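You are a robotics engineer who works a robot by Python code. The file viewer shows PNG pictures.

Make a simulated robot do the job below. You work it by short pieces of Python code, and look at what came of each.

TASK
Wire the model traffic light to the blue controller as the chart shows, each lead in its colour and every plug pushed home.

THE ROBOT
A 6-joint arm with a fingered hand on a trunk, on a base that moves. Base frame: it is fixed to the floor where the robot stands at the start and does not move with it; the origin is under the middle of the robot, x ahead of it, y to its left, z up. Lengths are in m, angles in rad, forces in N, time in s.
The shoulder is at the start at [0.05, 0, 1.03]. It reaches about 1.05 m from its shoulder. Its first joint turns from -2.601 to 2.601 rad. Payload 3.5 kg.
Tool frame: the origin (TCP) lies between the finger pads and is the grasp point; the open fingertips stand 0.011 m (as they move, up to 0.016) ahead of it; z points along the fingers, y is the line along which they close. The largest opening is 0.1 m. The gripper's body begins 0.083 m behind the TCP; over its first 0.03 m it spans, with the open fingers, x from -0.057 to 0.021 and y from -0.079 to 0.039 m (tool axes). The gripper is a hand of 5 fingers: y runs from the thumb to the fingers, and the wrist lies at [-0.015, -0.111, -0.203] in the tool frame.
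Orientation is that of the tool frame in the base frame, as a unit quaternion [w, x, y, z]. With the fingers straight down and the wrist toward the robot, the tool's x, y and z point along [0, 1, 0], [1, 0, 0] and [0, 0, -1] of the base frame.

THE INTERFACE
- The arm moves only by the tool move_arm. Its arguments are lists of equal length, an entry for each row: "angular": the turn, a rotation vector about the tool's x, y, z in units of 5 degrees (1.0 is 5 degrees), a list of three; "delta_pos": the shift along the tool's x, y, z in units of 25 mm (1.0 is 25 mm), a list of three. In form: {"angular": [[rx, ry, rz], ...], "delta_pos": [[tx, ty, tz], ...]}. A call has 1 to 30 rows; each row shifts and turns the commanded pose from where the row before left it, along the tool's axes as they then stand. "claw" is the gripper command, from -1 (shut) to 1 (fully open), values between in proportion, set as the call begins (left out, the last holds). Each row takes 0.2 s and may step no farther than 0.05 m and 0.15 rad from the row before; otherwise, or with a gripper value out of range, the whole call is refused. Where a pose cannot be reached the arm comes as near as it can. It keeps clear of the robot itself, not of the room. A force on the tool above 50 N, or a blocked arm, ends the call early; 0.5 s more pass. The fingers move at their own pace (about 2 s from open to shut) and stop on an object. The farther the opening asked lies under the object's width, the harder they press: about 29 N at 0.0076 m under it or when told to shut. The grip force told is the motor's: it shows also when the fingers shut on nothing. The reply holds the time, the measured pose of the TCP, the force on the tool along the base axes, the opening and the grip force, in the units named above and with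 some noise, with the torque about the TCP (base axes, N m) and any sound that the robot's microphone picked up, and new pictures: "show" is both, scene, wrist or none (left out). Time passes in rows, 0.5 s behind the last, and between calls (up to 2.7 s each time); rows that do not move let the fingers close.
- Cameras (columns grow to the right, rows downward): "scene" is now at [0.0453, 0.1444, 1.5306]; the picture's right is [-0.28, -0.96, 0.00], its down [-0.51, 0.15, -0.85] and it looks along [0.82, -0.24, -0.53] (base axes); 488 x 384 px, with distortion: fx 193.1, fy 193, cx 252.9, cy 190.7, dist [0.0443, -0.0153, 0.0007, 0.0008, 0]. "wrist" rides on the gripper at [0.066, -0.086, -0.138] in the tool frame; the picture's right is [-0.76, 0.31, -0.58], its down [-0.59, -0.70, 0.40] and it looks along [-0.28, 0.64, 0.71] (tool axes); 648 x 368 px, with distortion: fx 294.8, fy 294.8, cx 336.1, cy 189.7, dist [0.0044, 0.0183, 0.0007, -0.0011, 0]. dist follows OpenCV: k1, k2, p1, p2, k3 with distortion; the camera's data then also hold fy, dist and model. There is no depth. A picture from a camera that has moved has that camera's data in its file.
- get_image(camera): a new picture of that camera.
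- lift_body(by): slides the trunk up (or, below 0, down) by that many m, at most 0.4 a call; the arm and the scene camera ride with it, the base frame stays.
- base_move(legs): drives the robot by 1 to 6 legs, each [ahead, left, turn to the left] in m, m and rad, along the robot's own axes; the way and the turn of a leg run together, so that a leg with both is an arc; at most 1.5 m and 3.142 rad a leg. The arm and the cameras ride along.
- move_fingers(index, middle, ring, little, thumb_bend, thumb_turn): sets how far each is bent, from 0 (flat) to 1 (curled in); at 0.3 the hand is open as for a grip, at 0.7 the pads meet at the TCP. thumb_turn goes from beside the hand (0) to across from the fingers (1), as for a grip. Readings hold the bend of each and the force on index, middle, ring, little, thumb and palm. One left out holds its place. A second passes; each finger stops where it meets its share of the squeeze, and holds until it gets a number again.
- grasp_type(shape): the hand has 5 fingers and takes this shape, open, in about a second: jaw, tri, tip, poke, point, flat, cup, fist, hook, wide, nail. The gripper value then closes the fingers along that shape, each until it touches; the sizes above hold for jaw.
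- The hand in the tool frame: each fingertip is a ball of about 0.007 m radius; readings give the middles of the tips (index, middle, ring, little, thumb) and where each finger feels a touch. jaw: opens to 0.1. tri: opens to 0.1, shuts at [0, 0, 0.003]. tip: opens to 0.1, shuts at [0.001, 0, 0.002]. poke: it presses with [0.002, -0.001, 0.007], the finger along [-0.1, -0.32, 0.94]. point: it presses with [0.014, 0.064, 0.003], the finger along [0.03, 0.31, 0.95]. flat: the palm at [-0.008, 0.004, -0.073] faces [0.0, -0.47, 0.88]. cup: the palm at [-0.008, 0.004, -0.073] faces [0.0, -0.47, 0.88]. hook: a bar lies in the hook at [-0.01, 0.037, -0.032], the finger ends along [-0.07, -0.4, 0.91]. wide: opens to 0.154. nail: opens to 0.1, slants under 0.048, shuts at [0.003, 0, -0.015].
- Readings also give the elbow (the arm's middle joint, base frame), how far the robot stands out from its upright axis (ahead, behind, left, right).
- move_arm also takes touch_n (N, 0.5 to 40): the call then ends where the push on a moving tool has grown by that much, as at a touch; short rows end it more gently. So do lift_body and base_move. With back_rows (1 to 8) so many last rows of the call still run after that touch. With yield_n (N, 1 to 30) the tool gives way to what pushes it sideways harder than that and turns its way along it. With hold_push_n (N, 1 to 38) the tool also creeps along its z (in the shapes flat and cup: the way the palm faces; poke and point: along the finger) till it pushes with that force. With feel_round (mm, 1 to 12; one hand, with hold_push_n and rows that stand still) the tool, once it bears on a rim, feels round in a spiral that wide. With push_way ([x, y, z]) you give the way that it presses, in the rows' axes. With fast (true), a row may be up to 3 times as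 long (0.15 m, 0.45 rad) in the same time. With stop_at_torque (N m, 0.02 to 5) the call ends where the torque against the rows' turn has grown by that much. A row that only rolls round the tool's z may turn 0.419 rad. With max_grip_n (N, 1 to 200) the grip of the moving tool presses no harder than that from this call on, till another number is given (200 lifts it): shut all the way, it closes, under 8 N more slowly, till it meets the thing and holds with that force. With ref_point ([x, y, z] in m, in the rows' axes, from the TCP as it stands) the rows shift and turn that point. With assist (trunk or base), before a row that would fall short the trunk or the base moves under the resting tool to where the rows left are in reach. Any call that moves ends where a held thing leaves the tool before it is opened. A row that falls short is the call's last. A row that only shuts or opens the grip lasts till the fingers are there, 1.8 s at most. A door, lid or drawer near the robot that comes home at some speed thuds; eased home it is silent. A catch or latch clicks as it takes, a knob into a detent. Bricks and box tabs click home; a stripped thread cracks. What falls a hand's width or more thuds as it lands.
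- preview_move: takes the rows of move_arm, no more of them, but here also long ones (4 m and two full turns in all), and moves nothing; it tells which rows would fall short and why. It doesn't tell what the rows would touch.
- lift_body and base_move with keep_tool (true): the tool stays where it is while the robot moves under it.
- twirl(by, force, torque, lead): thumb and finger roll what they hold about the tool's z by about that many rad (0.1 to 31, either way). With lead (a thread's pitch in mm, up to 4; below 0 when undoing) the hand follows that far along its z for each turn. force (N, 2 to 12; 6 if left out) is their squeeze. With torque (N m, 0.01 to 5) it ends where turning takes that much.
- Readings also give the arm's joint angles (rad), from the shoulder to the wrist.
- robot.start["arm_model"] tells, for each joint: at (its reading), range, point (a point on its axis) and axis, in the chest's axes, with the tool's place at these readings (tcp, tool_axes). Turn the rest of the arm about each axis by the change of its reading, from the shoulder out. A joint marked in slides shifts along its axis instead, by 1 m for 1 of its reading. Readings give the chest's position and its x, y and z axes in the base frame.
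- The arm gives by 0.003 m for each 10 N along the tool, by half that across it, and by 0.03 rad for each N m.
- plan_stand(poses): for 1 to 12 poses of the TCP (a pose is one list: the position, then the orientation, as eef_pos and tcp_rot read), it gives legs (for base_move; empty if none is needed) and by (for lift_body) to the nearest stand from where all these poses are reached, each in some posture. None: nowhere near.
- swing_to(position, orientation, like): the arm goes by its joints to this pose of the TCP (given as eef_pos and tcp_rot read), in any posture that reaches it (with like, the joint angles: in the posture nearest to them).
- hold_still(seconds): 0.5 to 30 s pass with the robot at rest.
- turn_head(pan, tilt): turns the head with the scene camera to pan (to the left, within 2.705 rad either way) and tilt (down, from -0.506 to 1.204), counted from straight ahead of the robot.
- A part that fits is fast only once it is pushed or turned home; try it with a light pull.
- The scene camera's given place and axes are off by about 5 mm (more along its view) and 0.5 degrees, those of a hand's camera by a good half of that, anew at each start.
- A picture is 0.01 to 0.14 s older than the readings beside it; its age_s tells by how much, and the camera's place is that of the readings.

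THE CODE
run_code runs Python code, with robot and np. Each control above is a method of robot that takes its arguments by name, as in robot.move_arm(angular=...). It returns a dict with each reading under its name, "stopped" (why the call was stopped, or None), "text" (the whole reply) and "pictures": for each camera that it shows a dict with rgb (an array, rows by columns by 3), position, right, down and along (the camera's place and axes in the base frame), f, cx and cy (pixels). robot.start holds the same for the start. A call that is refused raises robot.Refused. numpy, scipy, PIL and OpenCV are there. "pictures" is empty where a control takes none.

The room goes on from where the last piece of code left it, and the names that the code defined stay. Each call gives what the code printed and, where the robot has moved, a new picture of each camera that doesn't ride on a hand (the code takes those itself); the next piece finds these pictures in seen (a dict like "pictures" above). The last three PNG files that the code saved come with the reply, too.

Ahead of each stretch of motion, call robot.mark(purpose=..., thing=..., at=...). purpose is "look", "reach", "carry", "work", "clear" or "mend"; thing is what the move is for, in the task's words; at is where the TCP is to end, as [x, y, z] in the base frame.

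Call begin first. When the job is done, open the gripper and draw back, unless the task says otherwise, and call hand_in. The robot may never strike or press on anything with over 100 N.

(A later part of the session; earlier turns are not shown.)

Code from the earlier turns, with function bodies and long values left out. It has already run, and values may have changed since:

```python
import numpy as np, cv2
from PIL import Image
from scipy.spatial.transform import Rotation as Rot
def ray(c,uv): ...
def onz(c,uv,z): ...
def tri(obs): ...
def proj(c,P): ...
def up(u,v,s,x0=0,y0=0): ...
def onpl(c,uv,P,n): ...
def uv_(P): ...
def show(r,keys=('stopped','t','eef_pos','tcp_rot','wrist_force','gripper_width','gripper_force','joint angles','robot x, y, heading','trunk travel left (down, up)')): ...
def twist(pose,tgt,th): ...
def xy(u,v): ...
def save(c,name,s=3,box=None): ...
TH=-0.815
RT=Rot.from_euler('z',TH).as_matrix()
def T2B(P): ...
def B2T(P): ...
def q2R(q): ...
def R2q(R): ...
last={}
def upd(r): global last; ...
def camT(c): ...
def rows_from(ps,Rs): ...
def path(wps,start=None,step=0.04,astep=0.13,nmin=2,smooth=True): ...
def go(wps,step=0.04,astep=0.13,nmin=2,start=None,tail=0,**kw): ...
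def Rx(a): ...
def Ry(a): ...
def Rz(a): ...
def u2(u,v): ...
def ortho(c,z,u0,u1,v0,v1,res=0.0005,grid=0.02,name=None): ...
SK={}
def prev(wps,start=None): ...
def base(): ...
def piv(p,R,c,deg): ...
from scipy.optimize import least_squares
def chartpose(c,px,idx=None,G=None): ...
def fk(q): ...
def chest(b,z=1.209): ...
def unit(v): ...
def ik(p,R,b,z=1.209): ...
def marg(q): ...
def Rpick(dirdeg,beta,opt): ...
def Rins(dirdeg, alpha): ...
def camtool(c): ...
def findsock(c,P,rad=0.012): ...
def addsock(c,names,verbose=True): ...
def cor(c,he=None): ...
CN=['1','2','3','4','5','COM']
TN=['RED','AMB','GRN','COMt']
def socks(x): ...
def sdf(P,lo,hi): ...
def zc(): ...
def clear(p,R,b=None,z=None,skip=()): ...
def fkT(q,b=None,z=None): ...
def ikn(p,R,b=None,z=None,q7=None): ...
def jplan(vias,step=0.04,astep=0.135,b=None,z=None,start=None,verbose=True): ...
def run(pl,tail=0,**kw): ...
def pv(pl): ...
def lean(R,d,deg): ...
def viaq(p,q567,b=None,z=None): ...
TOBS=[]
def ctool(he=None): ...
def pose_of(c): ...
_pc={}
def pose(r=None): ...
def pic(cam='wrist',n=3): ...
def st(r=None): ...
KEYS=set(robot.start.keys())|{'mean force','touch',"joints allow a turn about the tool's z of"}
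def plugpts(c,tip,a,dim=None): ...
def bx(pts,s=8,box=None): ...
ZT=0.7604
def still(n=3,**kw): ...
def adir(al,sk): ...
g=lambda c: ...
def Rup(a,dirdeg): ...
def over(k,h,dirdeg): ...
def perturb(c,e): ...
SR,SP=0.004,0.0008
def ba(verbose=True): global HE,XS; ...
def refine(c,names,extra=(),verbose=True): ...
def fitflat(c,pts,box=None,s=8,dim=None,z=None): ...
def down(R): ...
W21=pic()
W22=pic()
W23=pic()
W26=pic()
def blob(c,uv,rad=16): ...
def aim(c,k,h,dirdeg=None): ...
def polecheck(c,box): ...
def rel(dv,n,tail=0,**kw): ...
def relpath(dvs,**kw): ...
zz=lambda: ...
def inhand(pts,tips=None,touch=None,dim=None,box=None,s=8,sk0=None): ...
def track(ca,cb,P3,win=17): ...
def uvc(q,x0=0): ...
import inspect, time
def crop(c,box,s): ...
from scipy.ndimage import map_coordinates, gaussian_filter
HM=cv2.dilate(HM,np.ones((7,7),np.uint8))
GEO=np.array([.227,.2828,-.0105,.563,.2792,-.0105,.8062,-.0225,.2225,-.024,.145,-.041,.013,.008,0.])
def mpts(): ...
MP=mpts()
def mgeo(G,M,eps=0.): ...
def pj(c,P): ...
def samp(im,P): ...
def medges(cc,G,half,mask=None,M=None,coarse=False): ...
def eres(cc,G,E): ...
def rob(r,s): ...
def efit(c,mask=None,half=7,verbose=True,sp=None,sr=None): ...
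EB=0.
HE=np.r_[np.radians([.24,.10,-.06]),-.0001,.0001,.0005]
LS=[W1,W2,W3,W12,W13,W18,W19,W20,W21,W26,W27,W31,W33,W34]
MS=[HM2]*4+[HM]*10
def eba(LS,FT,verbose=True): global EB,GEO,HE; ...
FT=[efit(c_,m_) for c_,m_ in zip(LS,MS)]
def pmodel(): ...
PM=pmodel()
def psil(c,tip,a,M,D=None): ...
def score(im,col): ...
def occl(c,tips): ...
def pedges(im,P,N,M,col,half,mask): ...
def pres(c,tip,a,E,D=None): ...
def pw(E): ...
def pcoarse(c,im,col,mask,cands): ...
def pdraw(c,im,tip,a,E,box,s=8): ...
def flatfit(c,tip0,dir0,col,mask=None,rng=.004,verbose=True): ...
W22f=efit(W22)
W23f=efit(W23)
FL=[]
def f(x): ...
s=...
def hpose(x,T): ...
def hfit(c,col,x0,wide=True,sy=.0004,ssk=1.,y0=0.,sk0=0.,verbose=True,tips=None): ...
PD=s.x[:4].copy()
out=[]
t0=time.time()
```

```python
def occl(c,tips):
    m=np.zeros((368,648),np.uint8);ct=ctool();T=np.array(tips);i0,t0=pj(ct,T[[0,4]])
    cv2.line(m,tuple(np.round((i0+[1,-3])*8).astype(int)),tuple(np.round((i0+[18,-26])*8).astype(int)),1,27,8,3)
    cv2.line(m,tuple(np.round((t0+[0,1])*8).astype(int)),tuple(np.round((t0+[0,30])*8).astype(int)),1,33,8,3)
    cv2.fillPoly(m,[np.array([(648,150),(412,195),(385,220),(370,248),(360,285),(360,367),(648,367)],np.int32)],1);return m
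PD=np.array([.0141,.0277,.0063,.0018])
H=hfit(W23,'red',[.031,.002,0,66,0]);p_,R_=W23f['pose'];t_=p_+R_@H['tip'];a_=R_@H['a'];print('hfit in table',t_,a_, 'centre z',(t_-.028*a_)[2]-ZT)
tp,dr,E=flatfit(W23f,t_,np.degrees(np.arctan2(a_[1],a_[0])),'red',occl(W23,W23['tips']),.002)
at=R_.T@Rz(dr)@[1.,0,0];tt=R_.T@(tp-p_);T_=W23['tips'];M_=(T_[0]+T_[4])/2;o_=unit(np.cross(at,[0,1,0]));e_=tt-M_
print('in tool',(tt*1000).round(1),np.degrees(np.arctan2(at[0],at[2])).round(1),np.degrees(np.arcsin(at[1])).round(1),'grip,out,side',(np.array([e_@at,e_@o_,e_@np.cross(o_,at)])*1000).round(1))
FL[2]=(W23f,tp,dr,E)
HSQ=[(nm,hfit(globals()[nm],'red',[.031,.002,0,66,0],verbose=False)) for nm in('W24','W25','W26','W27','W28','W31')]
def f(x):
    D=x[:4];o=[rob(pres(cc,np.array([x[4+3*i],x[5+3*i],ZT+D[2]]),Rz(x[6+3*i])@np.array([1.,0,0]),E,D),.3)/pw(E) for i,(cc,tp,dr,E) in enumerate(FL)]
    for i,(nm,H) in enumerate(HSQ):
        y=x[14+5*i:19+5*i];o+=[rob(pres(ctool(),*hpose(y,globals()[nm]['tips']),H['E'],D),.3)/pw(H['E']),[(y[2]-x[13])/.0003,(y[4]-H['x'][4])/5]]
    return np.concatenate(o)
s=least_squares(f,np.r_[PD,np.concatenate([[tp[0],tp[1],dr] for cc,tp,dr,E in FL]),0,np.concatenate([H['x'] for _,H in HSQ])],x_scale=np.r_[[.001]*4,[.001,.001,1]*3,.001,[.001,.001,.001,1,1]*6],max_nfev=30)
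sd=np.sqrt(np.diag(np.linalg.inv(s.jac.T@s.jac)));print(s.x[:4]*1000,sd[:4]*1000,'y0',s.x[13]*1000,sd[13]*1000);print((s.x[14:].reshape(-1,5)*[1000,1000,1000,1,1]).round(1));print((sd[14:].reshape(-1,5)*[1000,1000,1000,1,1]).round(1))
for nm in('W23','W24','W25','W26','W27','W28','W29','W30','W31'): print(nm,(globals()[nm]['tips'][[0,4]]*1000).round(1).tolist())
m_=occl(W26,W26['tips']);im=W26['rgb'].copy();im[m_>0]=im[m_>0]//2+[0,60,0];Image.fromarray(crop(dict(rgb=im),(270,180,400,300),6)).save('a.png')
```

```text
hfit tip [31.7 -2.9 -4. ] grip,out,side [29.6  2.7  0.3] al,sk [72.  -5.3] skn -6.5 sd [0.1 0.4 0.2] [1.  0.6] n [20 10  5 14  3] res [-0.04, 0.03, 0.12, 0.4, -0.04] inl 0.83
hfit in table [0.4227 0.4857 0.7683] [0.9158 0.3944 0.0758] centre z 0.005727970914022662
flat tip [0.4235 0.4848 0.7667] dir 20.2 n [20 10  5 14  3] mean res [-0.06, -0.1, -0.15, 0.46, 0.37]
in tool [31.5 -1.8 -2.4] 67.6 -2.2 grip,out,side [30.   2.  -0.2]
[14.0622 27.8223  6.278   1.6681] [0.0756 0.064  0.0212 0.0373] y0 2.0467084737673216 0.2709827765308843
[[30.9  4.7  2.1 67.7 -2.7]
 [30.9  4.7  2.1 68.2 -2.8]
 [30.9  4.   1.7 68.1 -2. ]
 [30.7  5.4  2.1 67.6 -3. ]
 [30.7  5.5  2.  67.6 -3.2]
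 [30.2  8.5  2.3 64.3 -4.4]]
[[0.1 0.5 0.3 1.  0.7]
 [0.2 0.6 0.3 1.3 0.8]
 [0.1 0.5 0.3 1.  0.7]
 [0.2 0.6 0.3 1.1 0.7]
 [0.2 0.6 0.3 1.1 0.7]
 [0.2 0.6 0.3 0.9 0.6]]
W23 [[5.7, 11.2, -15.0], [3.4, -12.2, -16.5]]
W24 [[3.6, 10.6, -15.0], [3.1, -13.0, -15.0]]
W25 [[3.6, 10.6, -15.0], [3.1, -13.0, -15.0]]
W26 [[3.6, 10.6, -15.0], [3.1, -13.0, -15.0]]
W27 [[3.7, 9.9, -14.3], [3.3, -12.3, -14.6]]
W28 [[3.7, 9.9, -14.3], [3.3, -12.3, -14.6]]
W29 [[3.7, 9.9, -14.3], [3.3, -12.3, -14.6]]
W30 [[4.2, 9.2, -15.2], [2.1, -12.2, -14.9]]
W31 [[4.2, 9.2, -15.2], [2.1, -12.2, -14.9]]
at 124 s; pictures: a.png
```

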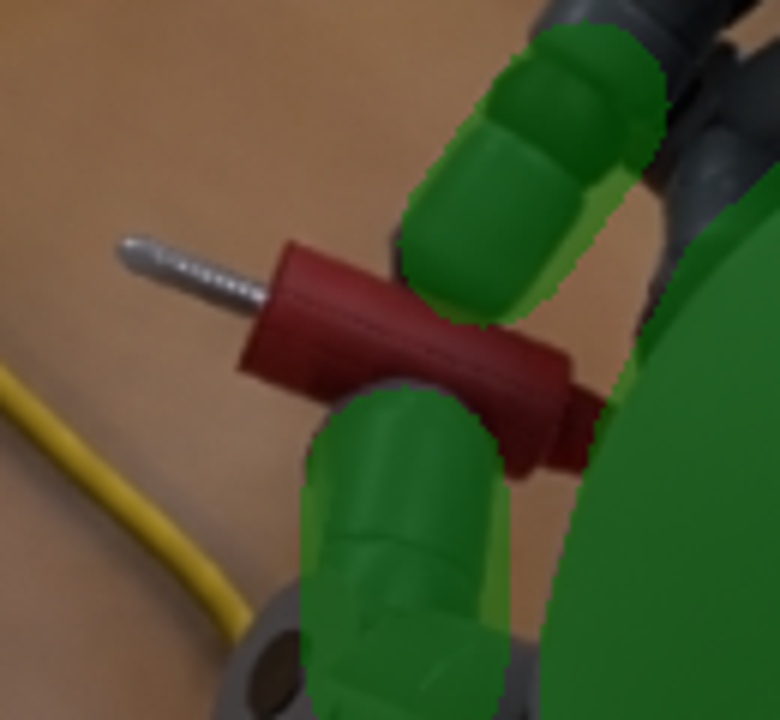

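```python
PD=np.array([.0141,.0277,.00625,.0018])
out=[]
for nm in('W23','W26','W27','W31'):
    print(nm,end=' ');H=hfit(globals()[nm],'red',[.031,.002,0,66,0]);out.append(pdraw(ctool(),H['im'],H['tip'],H['a'],H['E'],(284,210,374,268),9))
Image.fromarray(np.vstack([np.hstack(out[:2]),np.hstack(out[2:])])).save('a.png')
for nm in('W23','W24','W26','W27','W28','W31'):
    print(nm,end=' free ');H=hfit(globals()[nm],'red',[.031,.002,0,66,0],sy=.01,ssk=20)
```

```text
W23 hfit tip [31.8 -3.  -4.2] grip,out,side [29.6  2.6  0.3] al,sk [72.  -5.4] skn -6.5 sd [0.1 0.4 0.2] [1.  0.6] n [20 10  5 14  3] res [-0.06, 0.03, 0.13, 0.4, -0.02] inl 0.83
W26 hfit tip [31.3 -1.6 -1.4] grip,out,side [31.   2.1  0.5] al,sk [68.  -1.6] skn -1.1 sd [0.  0.4 0.2] [0.8 0.5] n [23 10  6 10  3] res [0.04, 0.02, 0.16, 0.29, 0.02] inl 0.94
W27 hfit tip [30.3 -1.5  1. ] grip,out,side [30.7  3.6  0.9] al,sk [66.8 -2.2] skn -1.3 sd [0.  0.5 0.3] [0.8 0.5] n [20 10  6 14  3] res [0.16, 0.05, 0.44, 0.2, -0.09] inl 0.96
W31 hfit tip [27.4 -2.7  3.7] grip,out,side [30.2  5.5  0.5] al,sk [62.7 -3.3] skn -4.6 sd [0.1 0.6 0.4] [0.8 0.5] n [22 10  4 14  3] res [0.06, -0.04, 1.55, 0.07, 0.16] inl 0.89
W23 free hfit tip [31.3 -1.6 -2.1] grip,out,side [30.   1.6 -0.4] al,sk [65.9 -1.4] skn -6.6 sd [0.1 0.4 0.3] [0.8 0.6] n [20 10  5 14  3] res [-0.06, 0.01, 0.07, 0.43, 0.05] inl 0.87
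W24 free hfit tip [30.5 -1.   0.3] grip,out,side [30.8  4.4  1.9] al,sk [68.6 -3.1] skn -1.1 sd [0.3 0.7 0.5] [1.5 1. ] n [22 10  6 14  3] res [0.01, 0.02, -0.11, 0.29, -0.22] inl 0.87
W26 free hfit tip [31.1 -1.4 -1.1] grip,out,side [31.   2.6  0.8] al,sk [68.2 -1.8] skn -1.1 sd [0.  0.4 0.3] [0.9 0.5] n [22 10  6 11  3] res [0.0, -0.02, -0.01, 0.32, 0.01] inl 0.94
W27 free hfit tip [30.  -1.1  1.8] grip,out,side [30.6  5.3  2. ] al,sk [68.3 -3.5] skn -1.2 sd [0.3 0.7 0.4] [1.3 0.8] n [21 10  6 14  3] res [0.1, 0.0, -0.11, 0.21, -0.26] inl 1.0
W28 free hfit tip [30.  -1.1  2.1] grip,out,side [30.7  5.3  1.9] al,sk [67.7 -3.3] skn -1.2 sd [0.2 0.6 0.4] [1.2 0.8] n [20 10  6 14  3] res [0.01, -0.05, -0.03, 0.18, -0.05] inl 0.98
W31 free hfit tip [26.5 -1.1  6.5] grip,out,side [30.2  9.4  2.9] al,sk [64.5 -4.8] skn -4.7 sd [0.1 0.4 0.3] [0.8 0.5] n [24 10  6 14  3] res [-0.11, 0.03, 0.07, -0.0, 0.05] inl 0.96
at 124 s; pictures: a.png
```

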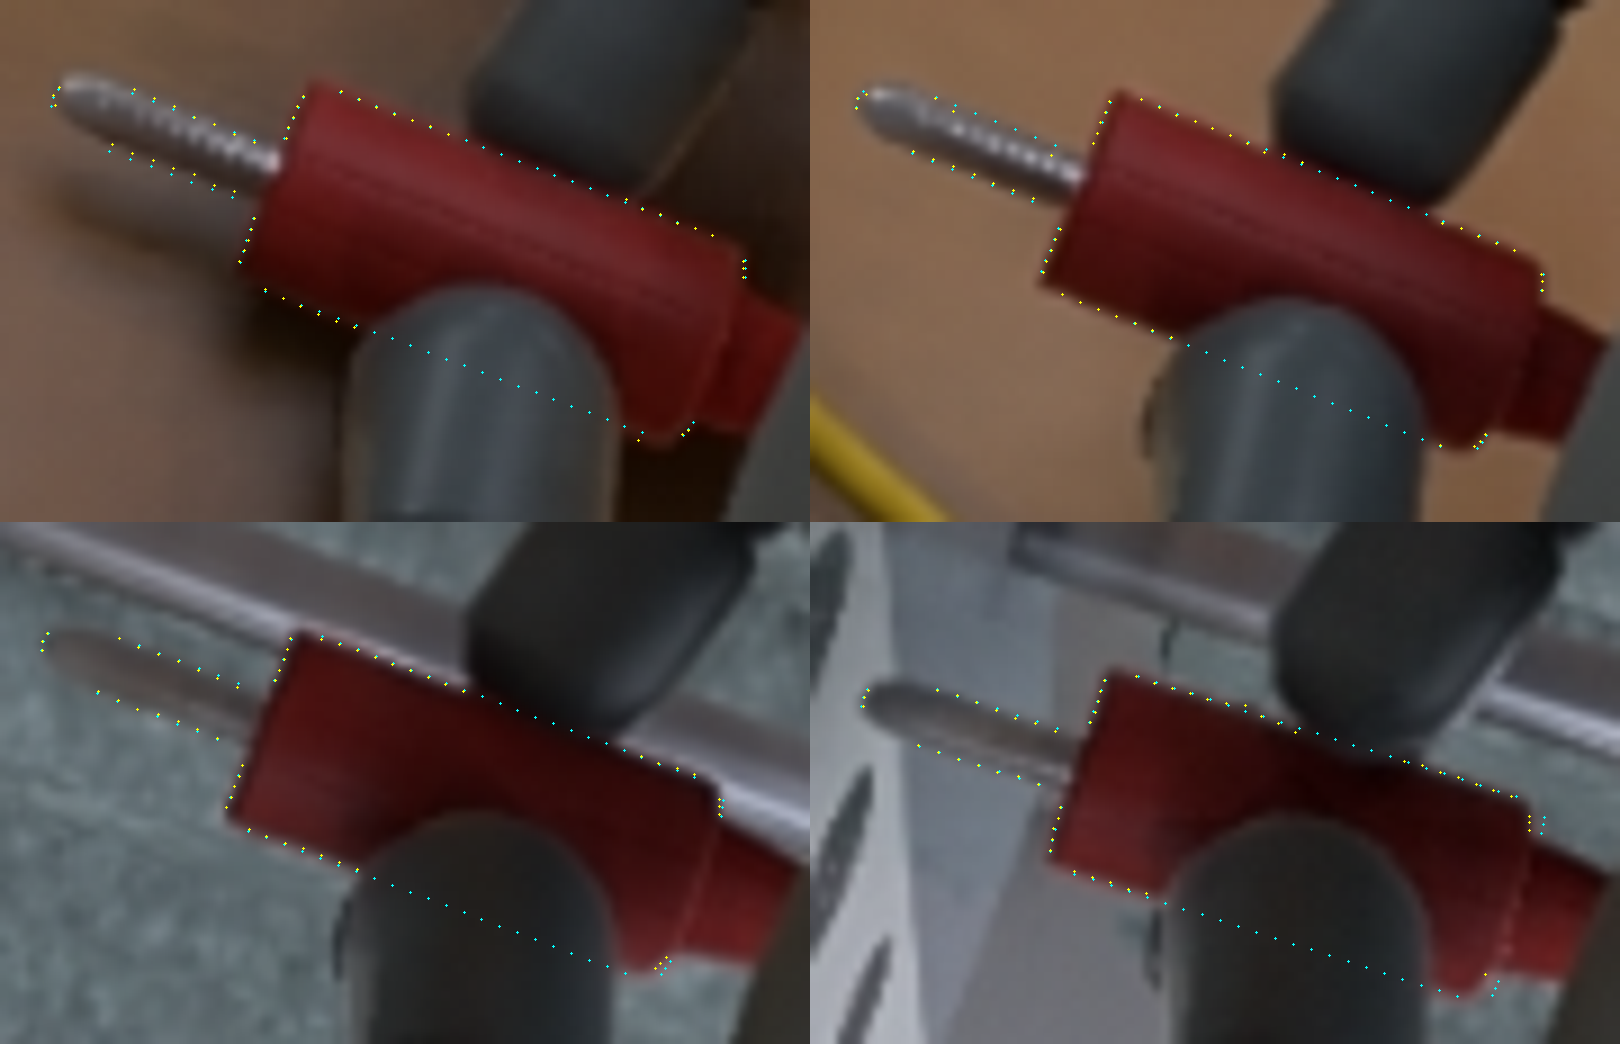

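```python
np.set_printoptions(suppress=True,precision=4,linewidth=200)
Wn=efit(pic(n=3));tA,dA,_=flatfit(Wn,(.4875,.4471),25.4,'red');tB,dB,_=flatfit(Wn,(.577,.3976),51,'red')
def pickpose(tip,dr,beta,h=0.,grip=.031,hd=None):
    R=Rpick(dr if hd is None else hd,beta,'A');C=np.array(tip)-grip*(Rz(dr)@[1.,0,0]);C[2]=ZT+.0078+h
    return C-R@np.array([.0027,-.0006,-.0143]),R
print(base(),zc())
for beta in(20,24,27):
    p,R=pickpose(tA,dA,beta);print(beta,ikn(p,R,q7=-3).round(2),clear(p,R,skip=('table',))[:3])
for hd in(15,20):
    p,R=pickpose(tA,dA,24,hd=hd);print(hd,ikn(p,R,q7=-3).round(2))
for b in((.7,-.228),(.8,-.2),(.5,-.228),(.4,-.228)):
    p,R=pickpose(tA,dA,24);print(b,ikn(p,R,(*b,np.pi/2),q7=-3).round(2))
TIP=np.array([.0308,-.0014,-.0005]);AX=adir(67,-2)
for k in('4','RED'):
  for dr in(-5,5,15,25,35,45):
    p,R=over(k,-.014,dr);print(k,dr,ikn(p,R).round(2),clear(p,R)[:3])
ortho(Wn,ZT+.004,.36,.70,.28,.56,.0003,.02,'a.png');
```

```text
efit n 103 inl 0.99 med 0.04 tcp shift [ 0.4 -0.2  0.3] rot [ 1.   1.3 -6. ]
flat tip [0.4872 0.4469 0.7666] dir 25.4 n [35 10  3 12  0] mean res [-0.05, 0.04, 0.33, 0.64, None]
flat tip [0.5768 0.3972 0.7666] dir 50.9 n [44 10  1 10  0] mean res [0.14, 0.05, 1.18, 0.28, None]
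[ 0.5979 -0.2277 90.2409] 1.2075
20 [-0.36  1.22  0.    0.29 -0.34 -1.86 -3.09] [(0.046, 'ctrl', 'palm'), (0.081, 'tlb', 'idx'), (0.097, 'curt', 'wrist')]
24 [-0.38  1.21  0.    0.29 -0.39 -1.86 -3.05] [(0.044, 'ctrl', 'palm'), (0.081, 'tlb', 'idx'), (0.102, 'curt', 'wrist')]
27 [-0.39  1.2   0.    0.3  -0.42 -1.86 -3.01] [(0.042, 'ctrl', 'palm'), (0.082, 'tlb', 'idx'), (0.106, 'curt', 'wrist')]
15 [-0.35  1.22  0.    0.31 -0.29 -1.91 -2.91]
20 [-0.36  1.21  0.    0.3  -0.34 -1.89 -2.97]
(0.7, -0.228) [-2.07  1.25  0.    0.4  -0.3  -1.95 -2.92]
(0.8, -0.2) [-2.19  1.26  0.    0.43 -0.22 -1.99 -2.81]
(0.5, -0.228) [-1.84  1.22  0.    0.32 -0.44 -1.84 -3.13]
(0.4, -0.228) [-1.71  1.21  0.    0.3  -0.51 -1.77 -3.23]
4 -5 [-0.86  1.08  0.    0.16 -1.18 -1.66  0.83] [(0.006, 'ctrl', 'thumb'), (0.031, 'table', 'cam'), (0.147, 'chart', 'wrist')]
4 5 [-0.88  1.06  0.    0.13 -1.26 -1.53  0.8 ] [(0.006, 'ctrl', 'thumb'), (0.031, 'table', 'cam'), (0.173, 'chart', 'wrist')]
4 15 [-0.89  1.03  0.    0.1  -1.34 -1.38  0.79] [(0.006, 'ctrl', 'thumb'), (0.031, 'table', 'cam'), (0.179, 'tlb', 'thumb')]
4 25 [-0.89  0.99  0.    0.07 -1.43 -1.23  0.8 ] [(0.006, 'ctrl', 'thumb'), (0.031, 'table', 'cam'), (0.172, 'tlb', 'thumb')]
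4 35 [-0.87  0.96  0.    0.04 -1.55 -1.07  0.83] [(0.006, 'ctrl', 'thumb'), (0.031, 'table', 'cam'), (0.166, 'tlb', 'thumb')]
4 45 [-0.84  0.92  0.    0.01 -1.71 -0.9   0.88] [(0.006, 'ctrl', 'thumb'), (0.031, 'table', 'cam'), (0.159, 'tlb', 'thumb')]
RED -5 [-0.53  0.95  0.    0.04 -1.36 -1.36  0.87] [(0.006, 'tlb', 'thumb'), (0.012, 'ctrl', 'cam'), (0.031, 'table', 'cam')]
RED 5 [-0.53  0.91  0.    0.01 -1.47 -1.21  0.89] [(0.006, 'tlb', 'thumb'), (0.031, 'table', 'cam'), (0.033, 'ctrl', 'palm')]
RED 15 [-0.51  0.86  0.   -0.02 -1.62 -1.05  0.93] [(0.006, 'tlb', 'thumb'), (0.031, 'table', 'cam'), (0.035, 'ctrl', 'palm')]
RED 25 [-0.46  0.82  0.   -0.04 -1.81 -0.9   1.02] [(0.006, 'tlb', 'thumb'), (0.031, 'table', 'cam'), (0.037, 'ctrl', 'palm')]
RED 35 [-0.39  0.77  0.   -0.06 -2.08 -0.75  1.16] [(0.006, 'tlb', 'thumb'), (0.031, 'table', 'cam'), (0.04, 'ctrl', 'palm')]
RED 45 [-0.29  0.73  0.   -0.08 -2.47 -0.63  1.4 ] [(0.006, 'tlb', 'thumb'), (0.031, 'table', 'cam'), (0.043, 'ctrl', 'idx')]
at 124 s; pictures: a.png
```

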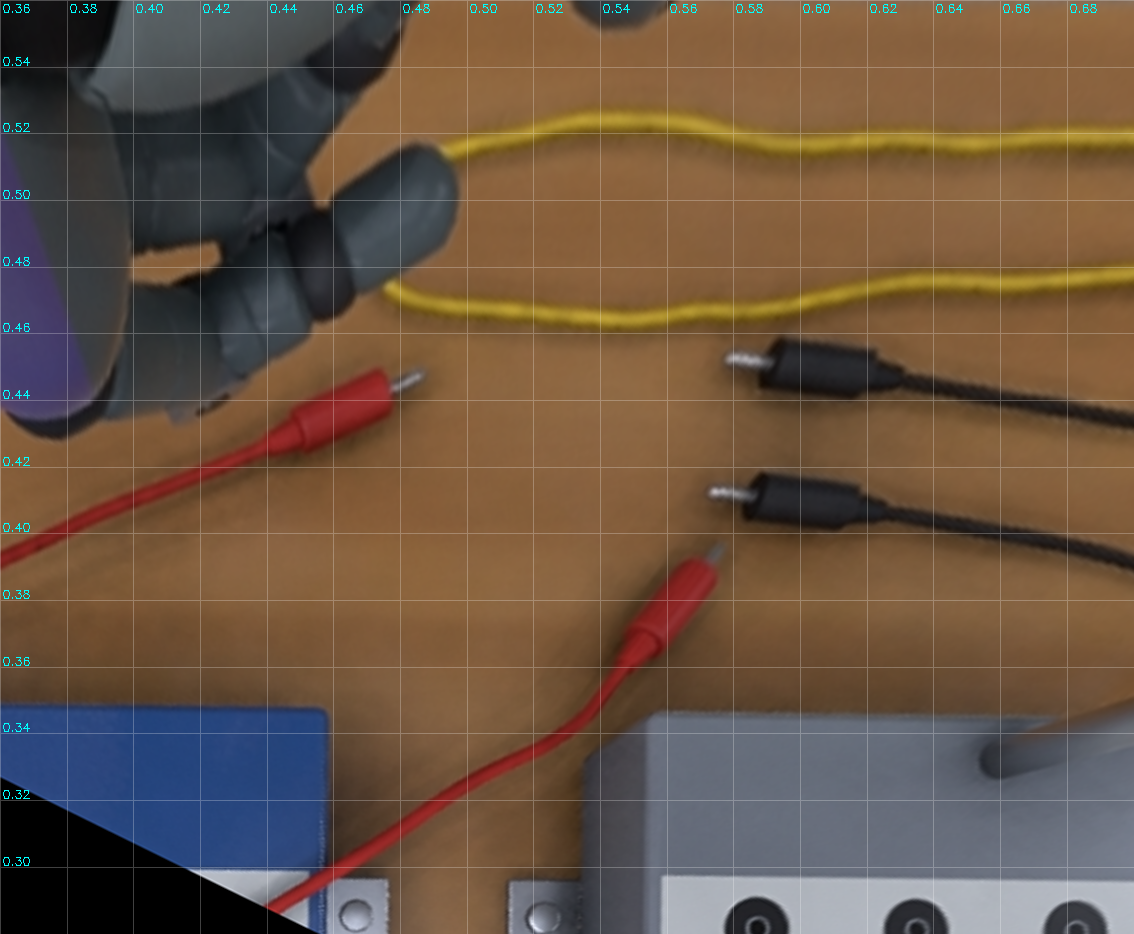

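```python
for b in((.64,-.22,90),(.66,-.21,90),(.68,-.2,90),(.70,-.19,90)):
    p,R=pickpose(tA,dA,24);print(b,ikn(p,R,b,q7=-3).round(2),[ikn(*over('4',-.014,d_),b).round(2)[3:] for d_ in(15,30,45)])
b=(.68,-.21,90)
p,R=pickpose(tA,dA,24);pl=jplan([viaq([.46,.42,.87],[-.35,-1.25,-2.0],b),viaq([.455,.43,.83],[-.33,-1.55,-2.62],b),(*pickpose(tA,dA,24,.012),-3)],b=b,start=(pose()[0]+[.082,.018,0],pose()[1]))
st0=(p,R)
def jplan2(vias,q7,**kw):
    """as jplan, from a given start with its last joint near q7"""
    global last
    keep=last;last=dict(last);last['joint angles']=list(last['joint angles'][:6])+[q7];old=dict(_pc);_pc.update(t=last['t'],v=kw.pop('start'))
    try: return jplan(vias,**kw)
    finally: last=keep;_pc.update(old)
pl=jplan2([(*pickpose(tA,dA,24,.025),-3),viaq([.44,.41,.83],[-.35,-1.6,-2.65],b),viaq([.41,.37,.865],[-.45,-1.25,-2.0],b),viaq([.37,.31,.875],[-.9,-1.12,-.6],b),(*over('4',.018,30),.8)],-3,b=b,start=st0,astep=.145)
for p_,R_ in zip(*pl): print((p_+R_@TIP).round(3),(R_@AX).round(2),(R_@[0,0,1]).round(2),clear(p_,R_,b)[0])
```

```text
(0.64, -0.22, 90) [-0.44  1.21  0.    0.3  -0.35 -1.88 -3.  ] [array([ 0.12, -1.3 , -1.44,  0.78]), array([ 0.08, -1.44, -1.21,  0.78]), array([ 0.04, -1.63, -0.96,  0.83])]
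(0.66, -0.21, 90) [-0.47  1.21  0.    0.3  -0.33 -1.89 -2.97] [array([ 0.13, -1.29, -1.47,  0.78]), array([ 0.09, -1.42, -1.25,  0.78]), array([ 0.04, -1.6 , -1.  ,  0.82])]
(0.68, -0.2, 90) [-0.5   1.21  0.    0.3  -0.31 -1.9  -2.94] [array([ 0.14, -1.27, -1.51,  0.78]), array([ 0.1 , -1.4 , -1.28,  0.77]), array([ 0.05, -1.56, -1.04,  0.8 ])]
(0.7, -0.19, 90) [-0.53  1.21  0.    0.31 -0.29 -1.91 -2.91] [array([ 0.15, -1.25, -1.54,  0.78]), array([ 0.11, -1.38, -1.31,  0.77]), array([ 0.06, -1.53, -1.07,  0.79])]
rows 16 margin 0.051 min|q6| 1.18 zmin 0.766 clear [(0.013, 'table', 'thumb', 16), (0.045, 'ctrl', 'idx', 11), (0.066, 'head', 'thumb', 0), (0.079, 'pole', 'thumb', 0), (0.079, 'tlb', 'idx', 14)]
  vias q [[-0.45, 1.34, 0.07, -0.55, -1.18, -1.3], [-0.54, 1.34, 0.12, -0.35, -1.25, -2.0], [-0.53, 1.31, 0.19, -0.33, -1.55, -2.62], [-0.49, 1.23, 0.31, -0.32, -1.92, -2.95]]
rows 25 margin 0.047 min|q6| 1.12 zmin 0.754 clear [(0.001, 'table', 'thumb', 0), (0.028, 'ctrl', 'idx', 6), (0.081, 'tlb', 'idx', 0), (0.098, 'head', 'link', 0), (0.102, 'curt', 'wrist', 1)]
  vias q [[-0.49, 1.22, 0.31, -0.32, -1.9, -2.95], [-0.49, 1.25, 0.3, -0.32, -1.93, -2.96], [-0.57, 1.31, 0.19, -0.35, -1.6, -2.65], [-0.69, 1.31, 0.1, -0.45, -1.25, -2.0], [-0.9, 1.23, 0.07, -0.9, -1.12, -0.6], [-1.02, 1.08, 0.09, -1.39, -1.27, 0.72]]
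[0.487 0.448 0.767] [0.89 0.46 0.02] [ 0.37  0.18 -0.91] (0.001, 'table', 'thumb')
[0.487 0.448 0.787] [0.89 0.46 0.02] [ 0.37  0.17 -0.91] (0.02, 'table', 'thumb')
[0.485 0.441 0.816] [0.89 0.45 0.05] [ 0.35  0.27 -0.9 ] (0.048, 'ctrl', 'lit')
[0.479 0.433 0.829] [0.9  0.43 0.08] [ 0.32  0.39 -0.86] (0.044, 'ctrl', 'lit')
[0.472 0.423 0.839] [0.91 0.4  0.1 ] [ 0.3   0.49 -0.82] (0.039, 'ctrl', 'idx')
[0.465 0.411 0.846] [0.93 0.35 0.11] [ 0.29  0.58 -0.76] (0.033, 'ctrl', 'idx')
[0.46  0.399 0.852] [0.95 0.29 0.11] [ 0.29  0.66 -0.69] (0.028, 'ctrl', 'idx')
[0.455 0.387 0.858] [0.97 0.22 0.09] [ 0.3   0.72 -0.63] (0.028, 'ctrl', 'idx')
[0.449 0.376 0.864] [0.99 0.14 0.05] [ 0.32  0.76 -0.57] (0.03, 'ctrl', 'idx')
[0.442 0.365 0.869] [1.   0.05 0.  ] [ 0.35  0.79 -0.51] (0.032, 'ctrl', 'idx')
[0.434 0.353 0.873] [ 1.   -0.04 -0.05] [ 0.4   0.79 -0.46] (0.033, 'ctrl', 'idx')
[0.427 0.342 0.874] [ 0.98 -0.14 -0.11] [ 0.46  0.78 -0.41] (0.034, 'ctrl', 'idx')
[0.42  0.33  0.874] [ 0.96 -0.22 -0.17] [ 0.52  0.77 -0.37] (0.034, 'ctrl', 'idx')
[0.412 0.32  0.873] [ 0.92 -0.29 -0.24] [ 0.57  0.75 -0.33] (0.033, 'ctrl', 'idx')
[0.405 0.31  0.871] [ 0.88 -0.35 -0.33] [ 0.62  0.72 -0.3 ] (0.033, 'ctrl', 'idx')
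[0.398 0.301 0.867] [ 0.82 -0.39 -0.42] [ 0.67  0.69 -0.28] (0.032, 'ctrl', 'idx')
[0.391 0.294 0.863] [ 0.75 -0.42 -0.51] [ 0.7   0.66 -0.26] (0.032, 'ctrl', 'idx')
[0.383 0.288 0.859] [ 0.68 -0.43 -0.6 ] [ 0.74  0.62 -0.26] (0.033, 'ctrl', 'idx')
[0.377 0.283 0.854] [ 0.59 -0.42 -0.68] [ 0.76  0.59 -0.27] (0.034, 'ctrl', 'idx')
[0.371 0.28  0.848] [ 0.5  -0.4  -0.77] [ 0.79  0.55 -0.28] (0.035, 'ctrl', 'idx')
[0.365 0.277 0.843] [ 0.41 -0.36 -0.84] [ 0.8   0.52 -0.3 ] (0.036, 'ctrl', 'idx')
[0.361 0.276 0.837] [ 0.32 -0.31 -0.9 ] [ 0.81  0.49 -0.32] (0.037, 'ctrl', 'idx')
[0.356 0.276 0.832] [ 0.22 -0.24 -0.95] [ 0.82  0.47 -0.34] (0.039, 'ctrl', 'idx')
[0.353 0.277 0.828] [ 0.13 -0.15 -0.98] [ 0.81  0.46 -0.36] (0.042, 'ctrl', 'idx')
[0.349 0.28  0.824] [ 0.04 -0.05 -1.  ] [ 0.8   0.46 -0.38] (0.041, 'ctrl', 'idx')
[0.348 0.282 0.823] [-0. -0. -1.] [ 0.8   0.46 -0.39] (0.038, 'ctrl', 'thumb')
at 124 s; pictures: none, as the robot has not moved
```

```python
p,R=pickpose(tA,dA,24,.012,hd=dA-2)
robot.mark(purpose='reach',thing='red lead plug',at=T2B(p).tolist())
r=upd(robot.base_move(legs=[twist(last['robot x, y, heading'],xy(.664,-.224),TH+np.pi/2)]));st();print(base())
pl=jplan([viaq([.475,.415,.868],[-.37,-1.25,-2.0]),viaq([.46,.43,.82],[-.33,-1.58,-2.62]),(p,R,-3)]);pv(pl)
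if not r['stopped']:
    run(pl,claw=-.53);st()
    Wa=efit(pic(n=3));tA,dA,E=flatfit(Wa,tA,dA,'red',occl(Wa,Wa['tips']))
    save(Wa,'w.png',2);Image.fromarray(pdraw(Wa,Wa['rgb'],tA,Rz(dA)@[1.,0,0],E,(250,170,400,300),6)).save('a.png')
    print('pose',Wa['pose'][0],'want',pickpose(tA,dA,24,0,hd=dA-2)[0],last['fingertips'])
```

```text
stop None t 125.4 p [0.5459 0.3957 0.9   ] rd [ 3.1 -0.3 -0.4] F [-1.1  0.1  1.2] w 0.0242 gf 0.1 ff [0.0, 0.0, 0.0, 0.0, 0.0, 0.0] q [-0.445, 1.342, 0.0, 0.073, -0.553, -1.176, -1.295]
[ 0.6643 -0.2252 90.0117]
rows 16 margin 0.052 min|q6| 1.18 zmin 0.766 clear [(0.013, 'table', 'thumb', 16), (0.041, 'ctrl', 'idx', 10), (0.064, 'head', 'thumb', 0), (0.079, 'pole', 'thumb', 0), (0.08, 'tlb', 'idx', 13)]
  vias q [[-0.45, 1.34, 0.08, -0.55, -1.18, -1.29], [-0.49, 1.33, 0.12, -0.37, -1.25, -2.0], [-0.49, 1.3, 0.21, -0.33, -1.58, -2.62], [-0.46, 1.23, 0.32, -0.32, -1.92, -2.95]]
every row is in reach

stop None t 129.1 p [0.4637 0.4331 0.7649] rd [ 3.1  0.5 -0.2] F [-0.7  0.4 -0.4] w 0.0242 gf 0.2 ff [0.0, 0.0, 0.0, 0.0, 0.0, 0.1] q [-0.461, 1.234, 0.0, 0.314, -0.321, -1.913, -2.95]
efit n 139 inl 0.99 med 0.07 tcp shift [0.7 0.8 0.2] rot [-1.  -1.6  0.7]
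flat tip [0.487  0.4462 0.7666] dir 26.4 n [28 10  4 14  3] mean res [-0.08, -0.01, -0.35, 0.15, 0.55]
pose [0.4644 0.4338 0.7651] want [0.4625 0.4333 0.754 ] [[0.0026, 0.0202, -0.0144], [-0.008, -0.011, -0.033], [-0.0233, -0.0159, -0.0405], [-0.0329, -0.0158, -0.0493], [0.0022, -0.0203, -0.0153]]
at 129 s; pictures: scene, w.png, a.png
```

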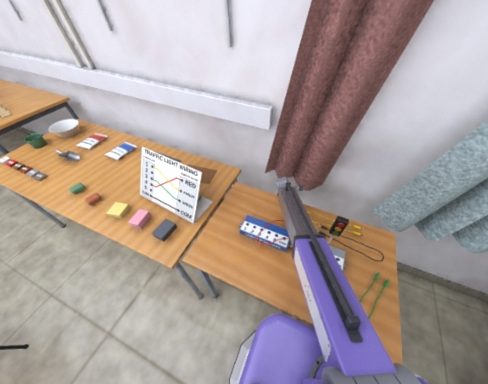

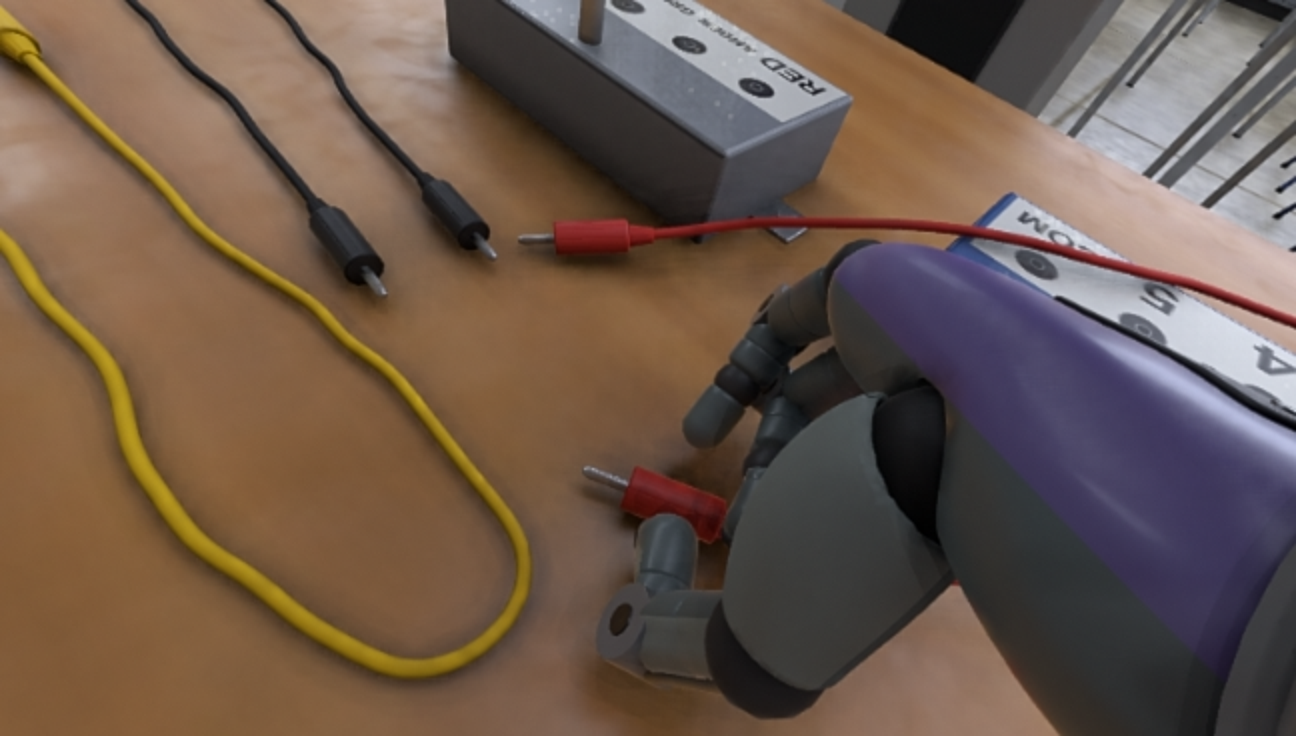

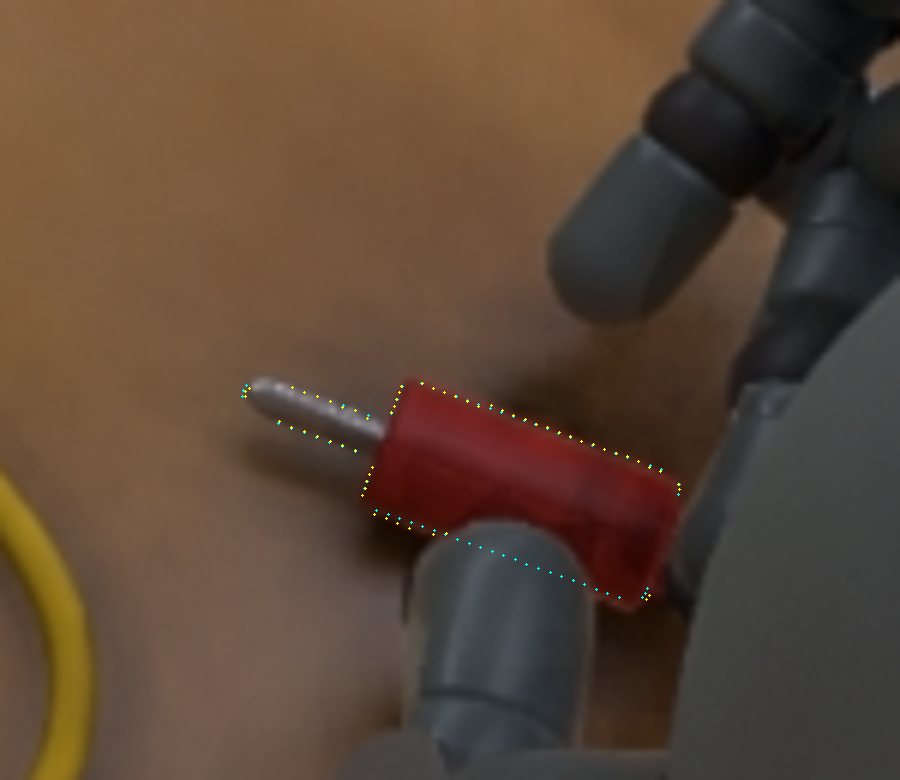

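```python
def hfit(c,col,x0,wide=True,sy=.0007,ssk=1.5,sk0=-2.,verbose=True,pin=True):
    ct=ctool();T=np.array(c['tips']);im=c['rgb'];mask=occl(c,T);x=np.array(x0,float);M=PM if pin else PM[PM[:,0]<3]
    if wide:
        x=pcoarse(ct,im,col,mask,[(y,*hpose(y,T)) for y in[x+[i,j,0,k,0] for i in np.arange(-.003,.0031,.0015) for j in(-.002,0,.002,.004) for k in(-14,-9,-4.5,0,4.5,9)]])
    for hf,s_ in((3,.9),(1.75,.5),(1.25,.3)):
        E=pedges(im,*psil(ct,*hpose(x,T),M),M,col,hf,mask)
        S=least_squares(lambda x:np.r_[rob(pres(ct,*hpose(x,T),E),s_)/pw(E),(x[2]-.0002-.3*(x[1]-.002))/sy,(x[4]-sk0)/ssk],x,x_scale=[.001,.001,.001,1,1],max_nfev=10);x=S.x
    tip,a=hpose(x,T);r_=pres(ct,tip,a,E);n_=np.bincount(E[0][:,0].astype(int),minlength=5)
    if verbose: print('hfit tip',(tip*1000).round(1),'grip,out,side',(x[:3]*1000).round(1),'al,sk',x[3:].round(1),'n',n_,'res',[round(float(np.median(r_[E[0][:,0]==k])),2) if n_[k] else None for k in range(5)],'inl',np.mean(abs(r_)<.5).round(2))
    return dict(x=x,tip=tip,a=a,E=E,n=n_,inl=np.mean(abs(r_)<.5),im=im)
LOG=[]
def look(col,k,x0,wide,c=None,**kw):
    c=c or pic(n=1);H=hfit(c,col,x0,wide,**kw);m=HM.copy();ct=ctool();q=(pj(ct,[H['tip'],H['tip']-.014*H['a'],H['tip']-.04*H['a']])*8).astype(int)
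    cv2.line(m,tuple(q[0]),tuple(q[1]),1,12,8,3);cv2.line(m,tuple(q[1]+(q[2]-q[1])//5),tuple(q[2]),1,32,8,3)
    d=efit(c,m);p,R=d['pose'];H.update(c=d,p=p,R=R,T=p+R@H['tip'],A=R@H['a'],k=k);H['off']=H['T']-SK[k];H['tilt']=np.degrees(np.arccos(-H['A'][2]))
    H['ok']=bool(H['inl']>.65 and H['n'][0]>=10 and H['n'][1]>=4 and d['q'][0]>40 and d['q'][1]>.75)
    print('  t',last['t'],'tip-socket',(H['off']*1000).round(1),'axis',H['A'].round(3),'tilt',H['tilt'].round(1),'ok',H['ok'],'w',last['gripper_width'],'ff',last['finger forces'],'F',(np.array(last.get('mean force',last['wrist_force']))@RT).round(1),'stop',last['stopped'] and last['stopped'][:50],[l for l in last['text'].split('\n') if l.split(':')[0] not in KEYS]);LOG.append(H);return H
def lookim(H,s=6,box=(245,185,385,290)):
    o=pdraw(ctool(),H['im'],H['tip'],H['a'],H['E'],box,s);cc=H['c']
    for q in pj(cc,mgeo(GEO,MP)):
        if abs(q).max()<2000: cv2.circle(o,tuple(((q-box[:2]+.5)*s).astype(int)),1,(0,255,0),-1)
    cv2.drawMarker(o,tuple(((pj(cc,SK[H['k']])[0]-box[:2]+.5)*s).astype(int)),(255,0,255),0,12);return o
def sheet(Hs,name='a.png'):
    ims=[lookim(H,5) for H in Hs][-6:];w=2 if len(ims)>1 else 1
    while len(ims)%w: ims.append(ims[0]*0)
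    Image.fromarray(np.vstack([np.hstack(ims[i:i+w]) for i in range(0,len(ims),w)])).save(name)
def upright(H,h,gain=1.):
    """hand pose that stands the plug upright with its tip h over the socket"""
    v=np.cross(H['A'],[0,0,-1.]);R2=Rot.from_rotvec(v/np.linalg.norm(v)*np.radians(H['tilt'])*gain).as_matrix()@H['R'];return SK[H['k']]+[0,0,h]-R2@H['tip'],R2
def rows(poses,tail=0,**kw): return run((np.array([q[0] for q in poses]),np.array([q[1] for q in poses])),tail,**kw)
def pinch(c,tip,dr,beta,hd=None,grip=.031,press=2.5):
    p0,R0=c['pose'];p,R=pickpose(tip,dr,beta,0,grip,hd);h=p0[2]-p[2]
    r=rows([(p0,R0),(p+[0,0,h*.62],R),(p+[0,0,h*.33],R),(p+[0,0,h*.13],R),(p+[0,0,.0002],R)],touch_n=4);st()
    if r['stopped']: return False
    r=still(2,hold_push_n=press,push_way=down(R));st()
    r=still(1,claw=-1,max_grip_n=5,hold_push_n=press,push_way=down(R));st()
    return .005<r['gripper_width']<.0145
def carry(vias,q7,**kw):
    p,R=pose();pl=jplan2(vias,q7,start=(p+[0,0,.013],R),astep=.142,**kw)
    return run((np.vstack([p,p+[0,0,.005],pl[0]]),np.concatenate([[R,R],pl[1]])))
def seat(col,k,x0,depth=.004,**kw):
    H=look(col,k,x0,True,**kw)
    if not(H['ok'] and np.hypot(*H['off'][:2])<.02 and H['tilt']<18 and H['off'][2]>.004): return H,False
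    p,R=upright(H,.004);go([(p+[0,0,max(0,(H['off'][2]-.004)*.35)],R),(p,R)],start=(H['p'],H['R']),step=.006,astep=.07)
    H=look(col,k,H['x'],False,**kw)
    if not(H['ok'] and np.hypot(*H['off'][:2])<.004 and H['tilt']<5 and H['off'][2]>.0005): return H,False
    p,R=upright(H,0,0);h=H['off'][2];zs=np.r_[h-.0005,np.arange(h-.0015,-depth,-.001),-depth]
    rows([(H['p'],H['R'])]+[(p+[0,0,z_],R) for z_ in zs],touch_n=2)
    H=look(col,k,H['x'],False,pin=False,**kw);return H,True
n0=len(LOG)
if pinch(Wa,tA,dA,24,dA-2):
    Wb=pic(n=1);H0=hfit(Wb,'red',[.031,.002,0,66,0],sk0=0,ssk=4)
    x0=np.array([H0['x'][0],.003,.0005,66.5,-1.5]);TIP,AX=hpose(x0,np.array([[.0036,.0106,-.015]]*4+[[.0031,-.013,-.015]]))
    tgt=over('4',.017,30);robot.mark(purpose='carry',thing='red lead plug to controller socket 4',at=T2B(over('4',-.014,30)[0]).tolist())
    p,R=pose();r=carry([(p+[0,0,.03],R,-3),viaq([.44,.41,.832],[-.35,-1.6,-2.65]),viaq([.41,.37,.867],[-.45,-1.25,-2.0]),viaq([.37,.31,.875],[-.9,-1.12,-.6]),(*tgt,.8)],-3)
    if r['stopped']: st()
    else: H,done=seat('red','4',x0,sk0=-1.5)
    if len(LOG)>n0: sheet(LOG[n0:]);save(LOG[-1]['c'],'w.png',2)
```

```text
stop None t 130.3 p [0.4613 0.4315 0.7545] rd [1.7 1.7 0. ] F [ 0.5 -0.1  1.7] w 0.0242 gf 0.0 ff [2.1, 0.0, 0.0, 0.1, 0.0, 0.0] q [-0.464, 1.222, 0.0, 0.318, -0.316, -1.902, -2.955]
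stop None t 130.9 p [0.4613 0.4313 0.7544] rd [ 1.7  1.8 -0.1] F [ 0.7 -0.1  2.1] w 0.0242 gf 0.0 ff [2.0, 0.0, 0.0, 0.1, 0.0, 0.1] q [-0.464, 1.222, 0.0, 0.318, -0.316, -1.902, -2.957]
stop None t 132.9 p [0.4611 0.4326 0.7531] rd [2.9 0.8 0.8] F [-0.5  1.4  3.6] w 0.0066 gf 4.7 ff [6.6, 0.0, 0.0, 0.0, 7.9, 0.0] q [-0.464, 1.22, 0.0, 0.318, -0.316, -1.901, -2.955]
hfit tip [31.3 -1.   0.7] grip,out,side [32.1  0.3  0.2] al,sk [61.9  0.2] n [19 10  5 14  3] res [-0.23, -0.0, 0.18, 0.32, 0.06] inl 0.78
rows 25 margin 0.039 min|q6| 1.12 zmin 0.766 clear [(0.013, 'table', 'thumb', 0), (0.03, 'ctrl', 'idx', 6), (0.082, 'tlb', 'idx', 0), (0.101, 'curt', 'wrist', 0), (0.105, 'head', 'link', 0)]
  vias q [[-0.46, 1.23, 0.32, -0.32, -1.92, -2.96], [-0.46, 1.25, 0.31, -0.32, -1.94, -2.96], [-0.54, 1.31, 0.2, -0.35, -1.6, -2.65], [-0.65, 1.31, 0.1, -0.45, -1.25, -2.0], [-0.86, 1.23, 0.07, -0.9, -1.12, -0.6], [-0.97, 1.08, 0.08, -1.4, -1.23, 0.71]]
hfit tip [32.4 -1.1 -0.4] grip,out,side [32.4  3.3  1.3] al,sk [70. -2.] n [20 10  6 14  3] res [-0.14, -0.03, 0.09, 0.2, 0.72] inl 0.94
efit n 157 inl 0.99 med 0.08 tcp shift [-0.3  0.8 -0.9] rot [-0.5  0.5  2.2]
  t 138.7 tip-socket [ 0.7 -0.4 17.1] axis [-0.045 -0.041 -0.998] tilt 3.5 ok True w 0.0063 ff [5.2, 0.0, 0.0, 0.1, 5.0, 0.0] F [ 0.2  0.4 -0.2] stop None []
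hfit tip [32.4 -1.1 -0.4] grip,out,side [32.4  3.5  1.4] al,sk [70.3 -2.1] n [20 10  6 14  3] res [-0.14, -0.02, 0.08, 0.21, 0.58] inl 0.94
efit n 153 inl 0.96 med 0.12 tcp shift [-1.2  1.1 -1.8] rot [-2.1 -0.8  3.1]
  t 140.0 tip-socket [ 0.1 -0.6  5. ] axis [-0.007 -0.006 -1.   ] tilt 0.6 ok True w 0.0063 ff [5.2, 0.0, 0.0, 0.1, 4.9, 0.0] F [ 1.   0.  -0.6] stop None []
hfit tip [31.9 -0.9 -0.2] grip,out,side [32.1  3.9  0.6] al,sk [69.1 -1.4] n [27 10  6  0  0] res [-0.09, 0.03, 0.08, None, None] inl 0.98
efit n 109 inl 0.9 med 0.11 tcp shift [ 0.2  0.4 -1. ] rot [-2.3 -0.5  0.4]
  t 142.6 tip-socket [-0.   0.5 -3.1] axis [ 0.004  0.014 -1.   ] tilt 0.9 ok True w 0.0063 ff [5.3, 0.0, 0.0, 0.0, 5.4, 0.0] F [-0.3 -0.1  2.9] stop None []
at 143 s; pictures: scene, a.png, w.png
```

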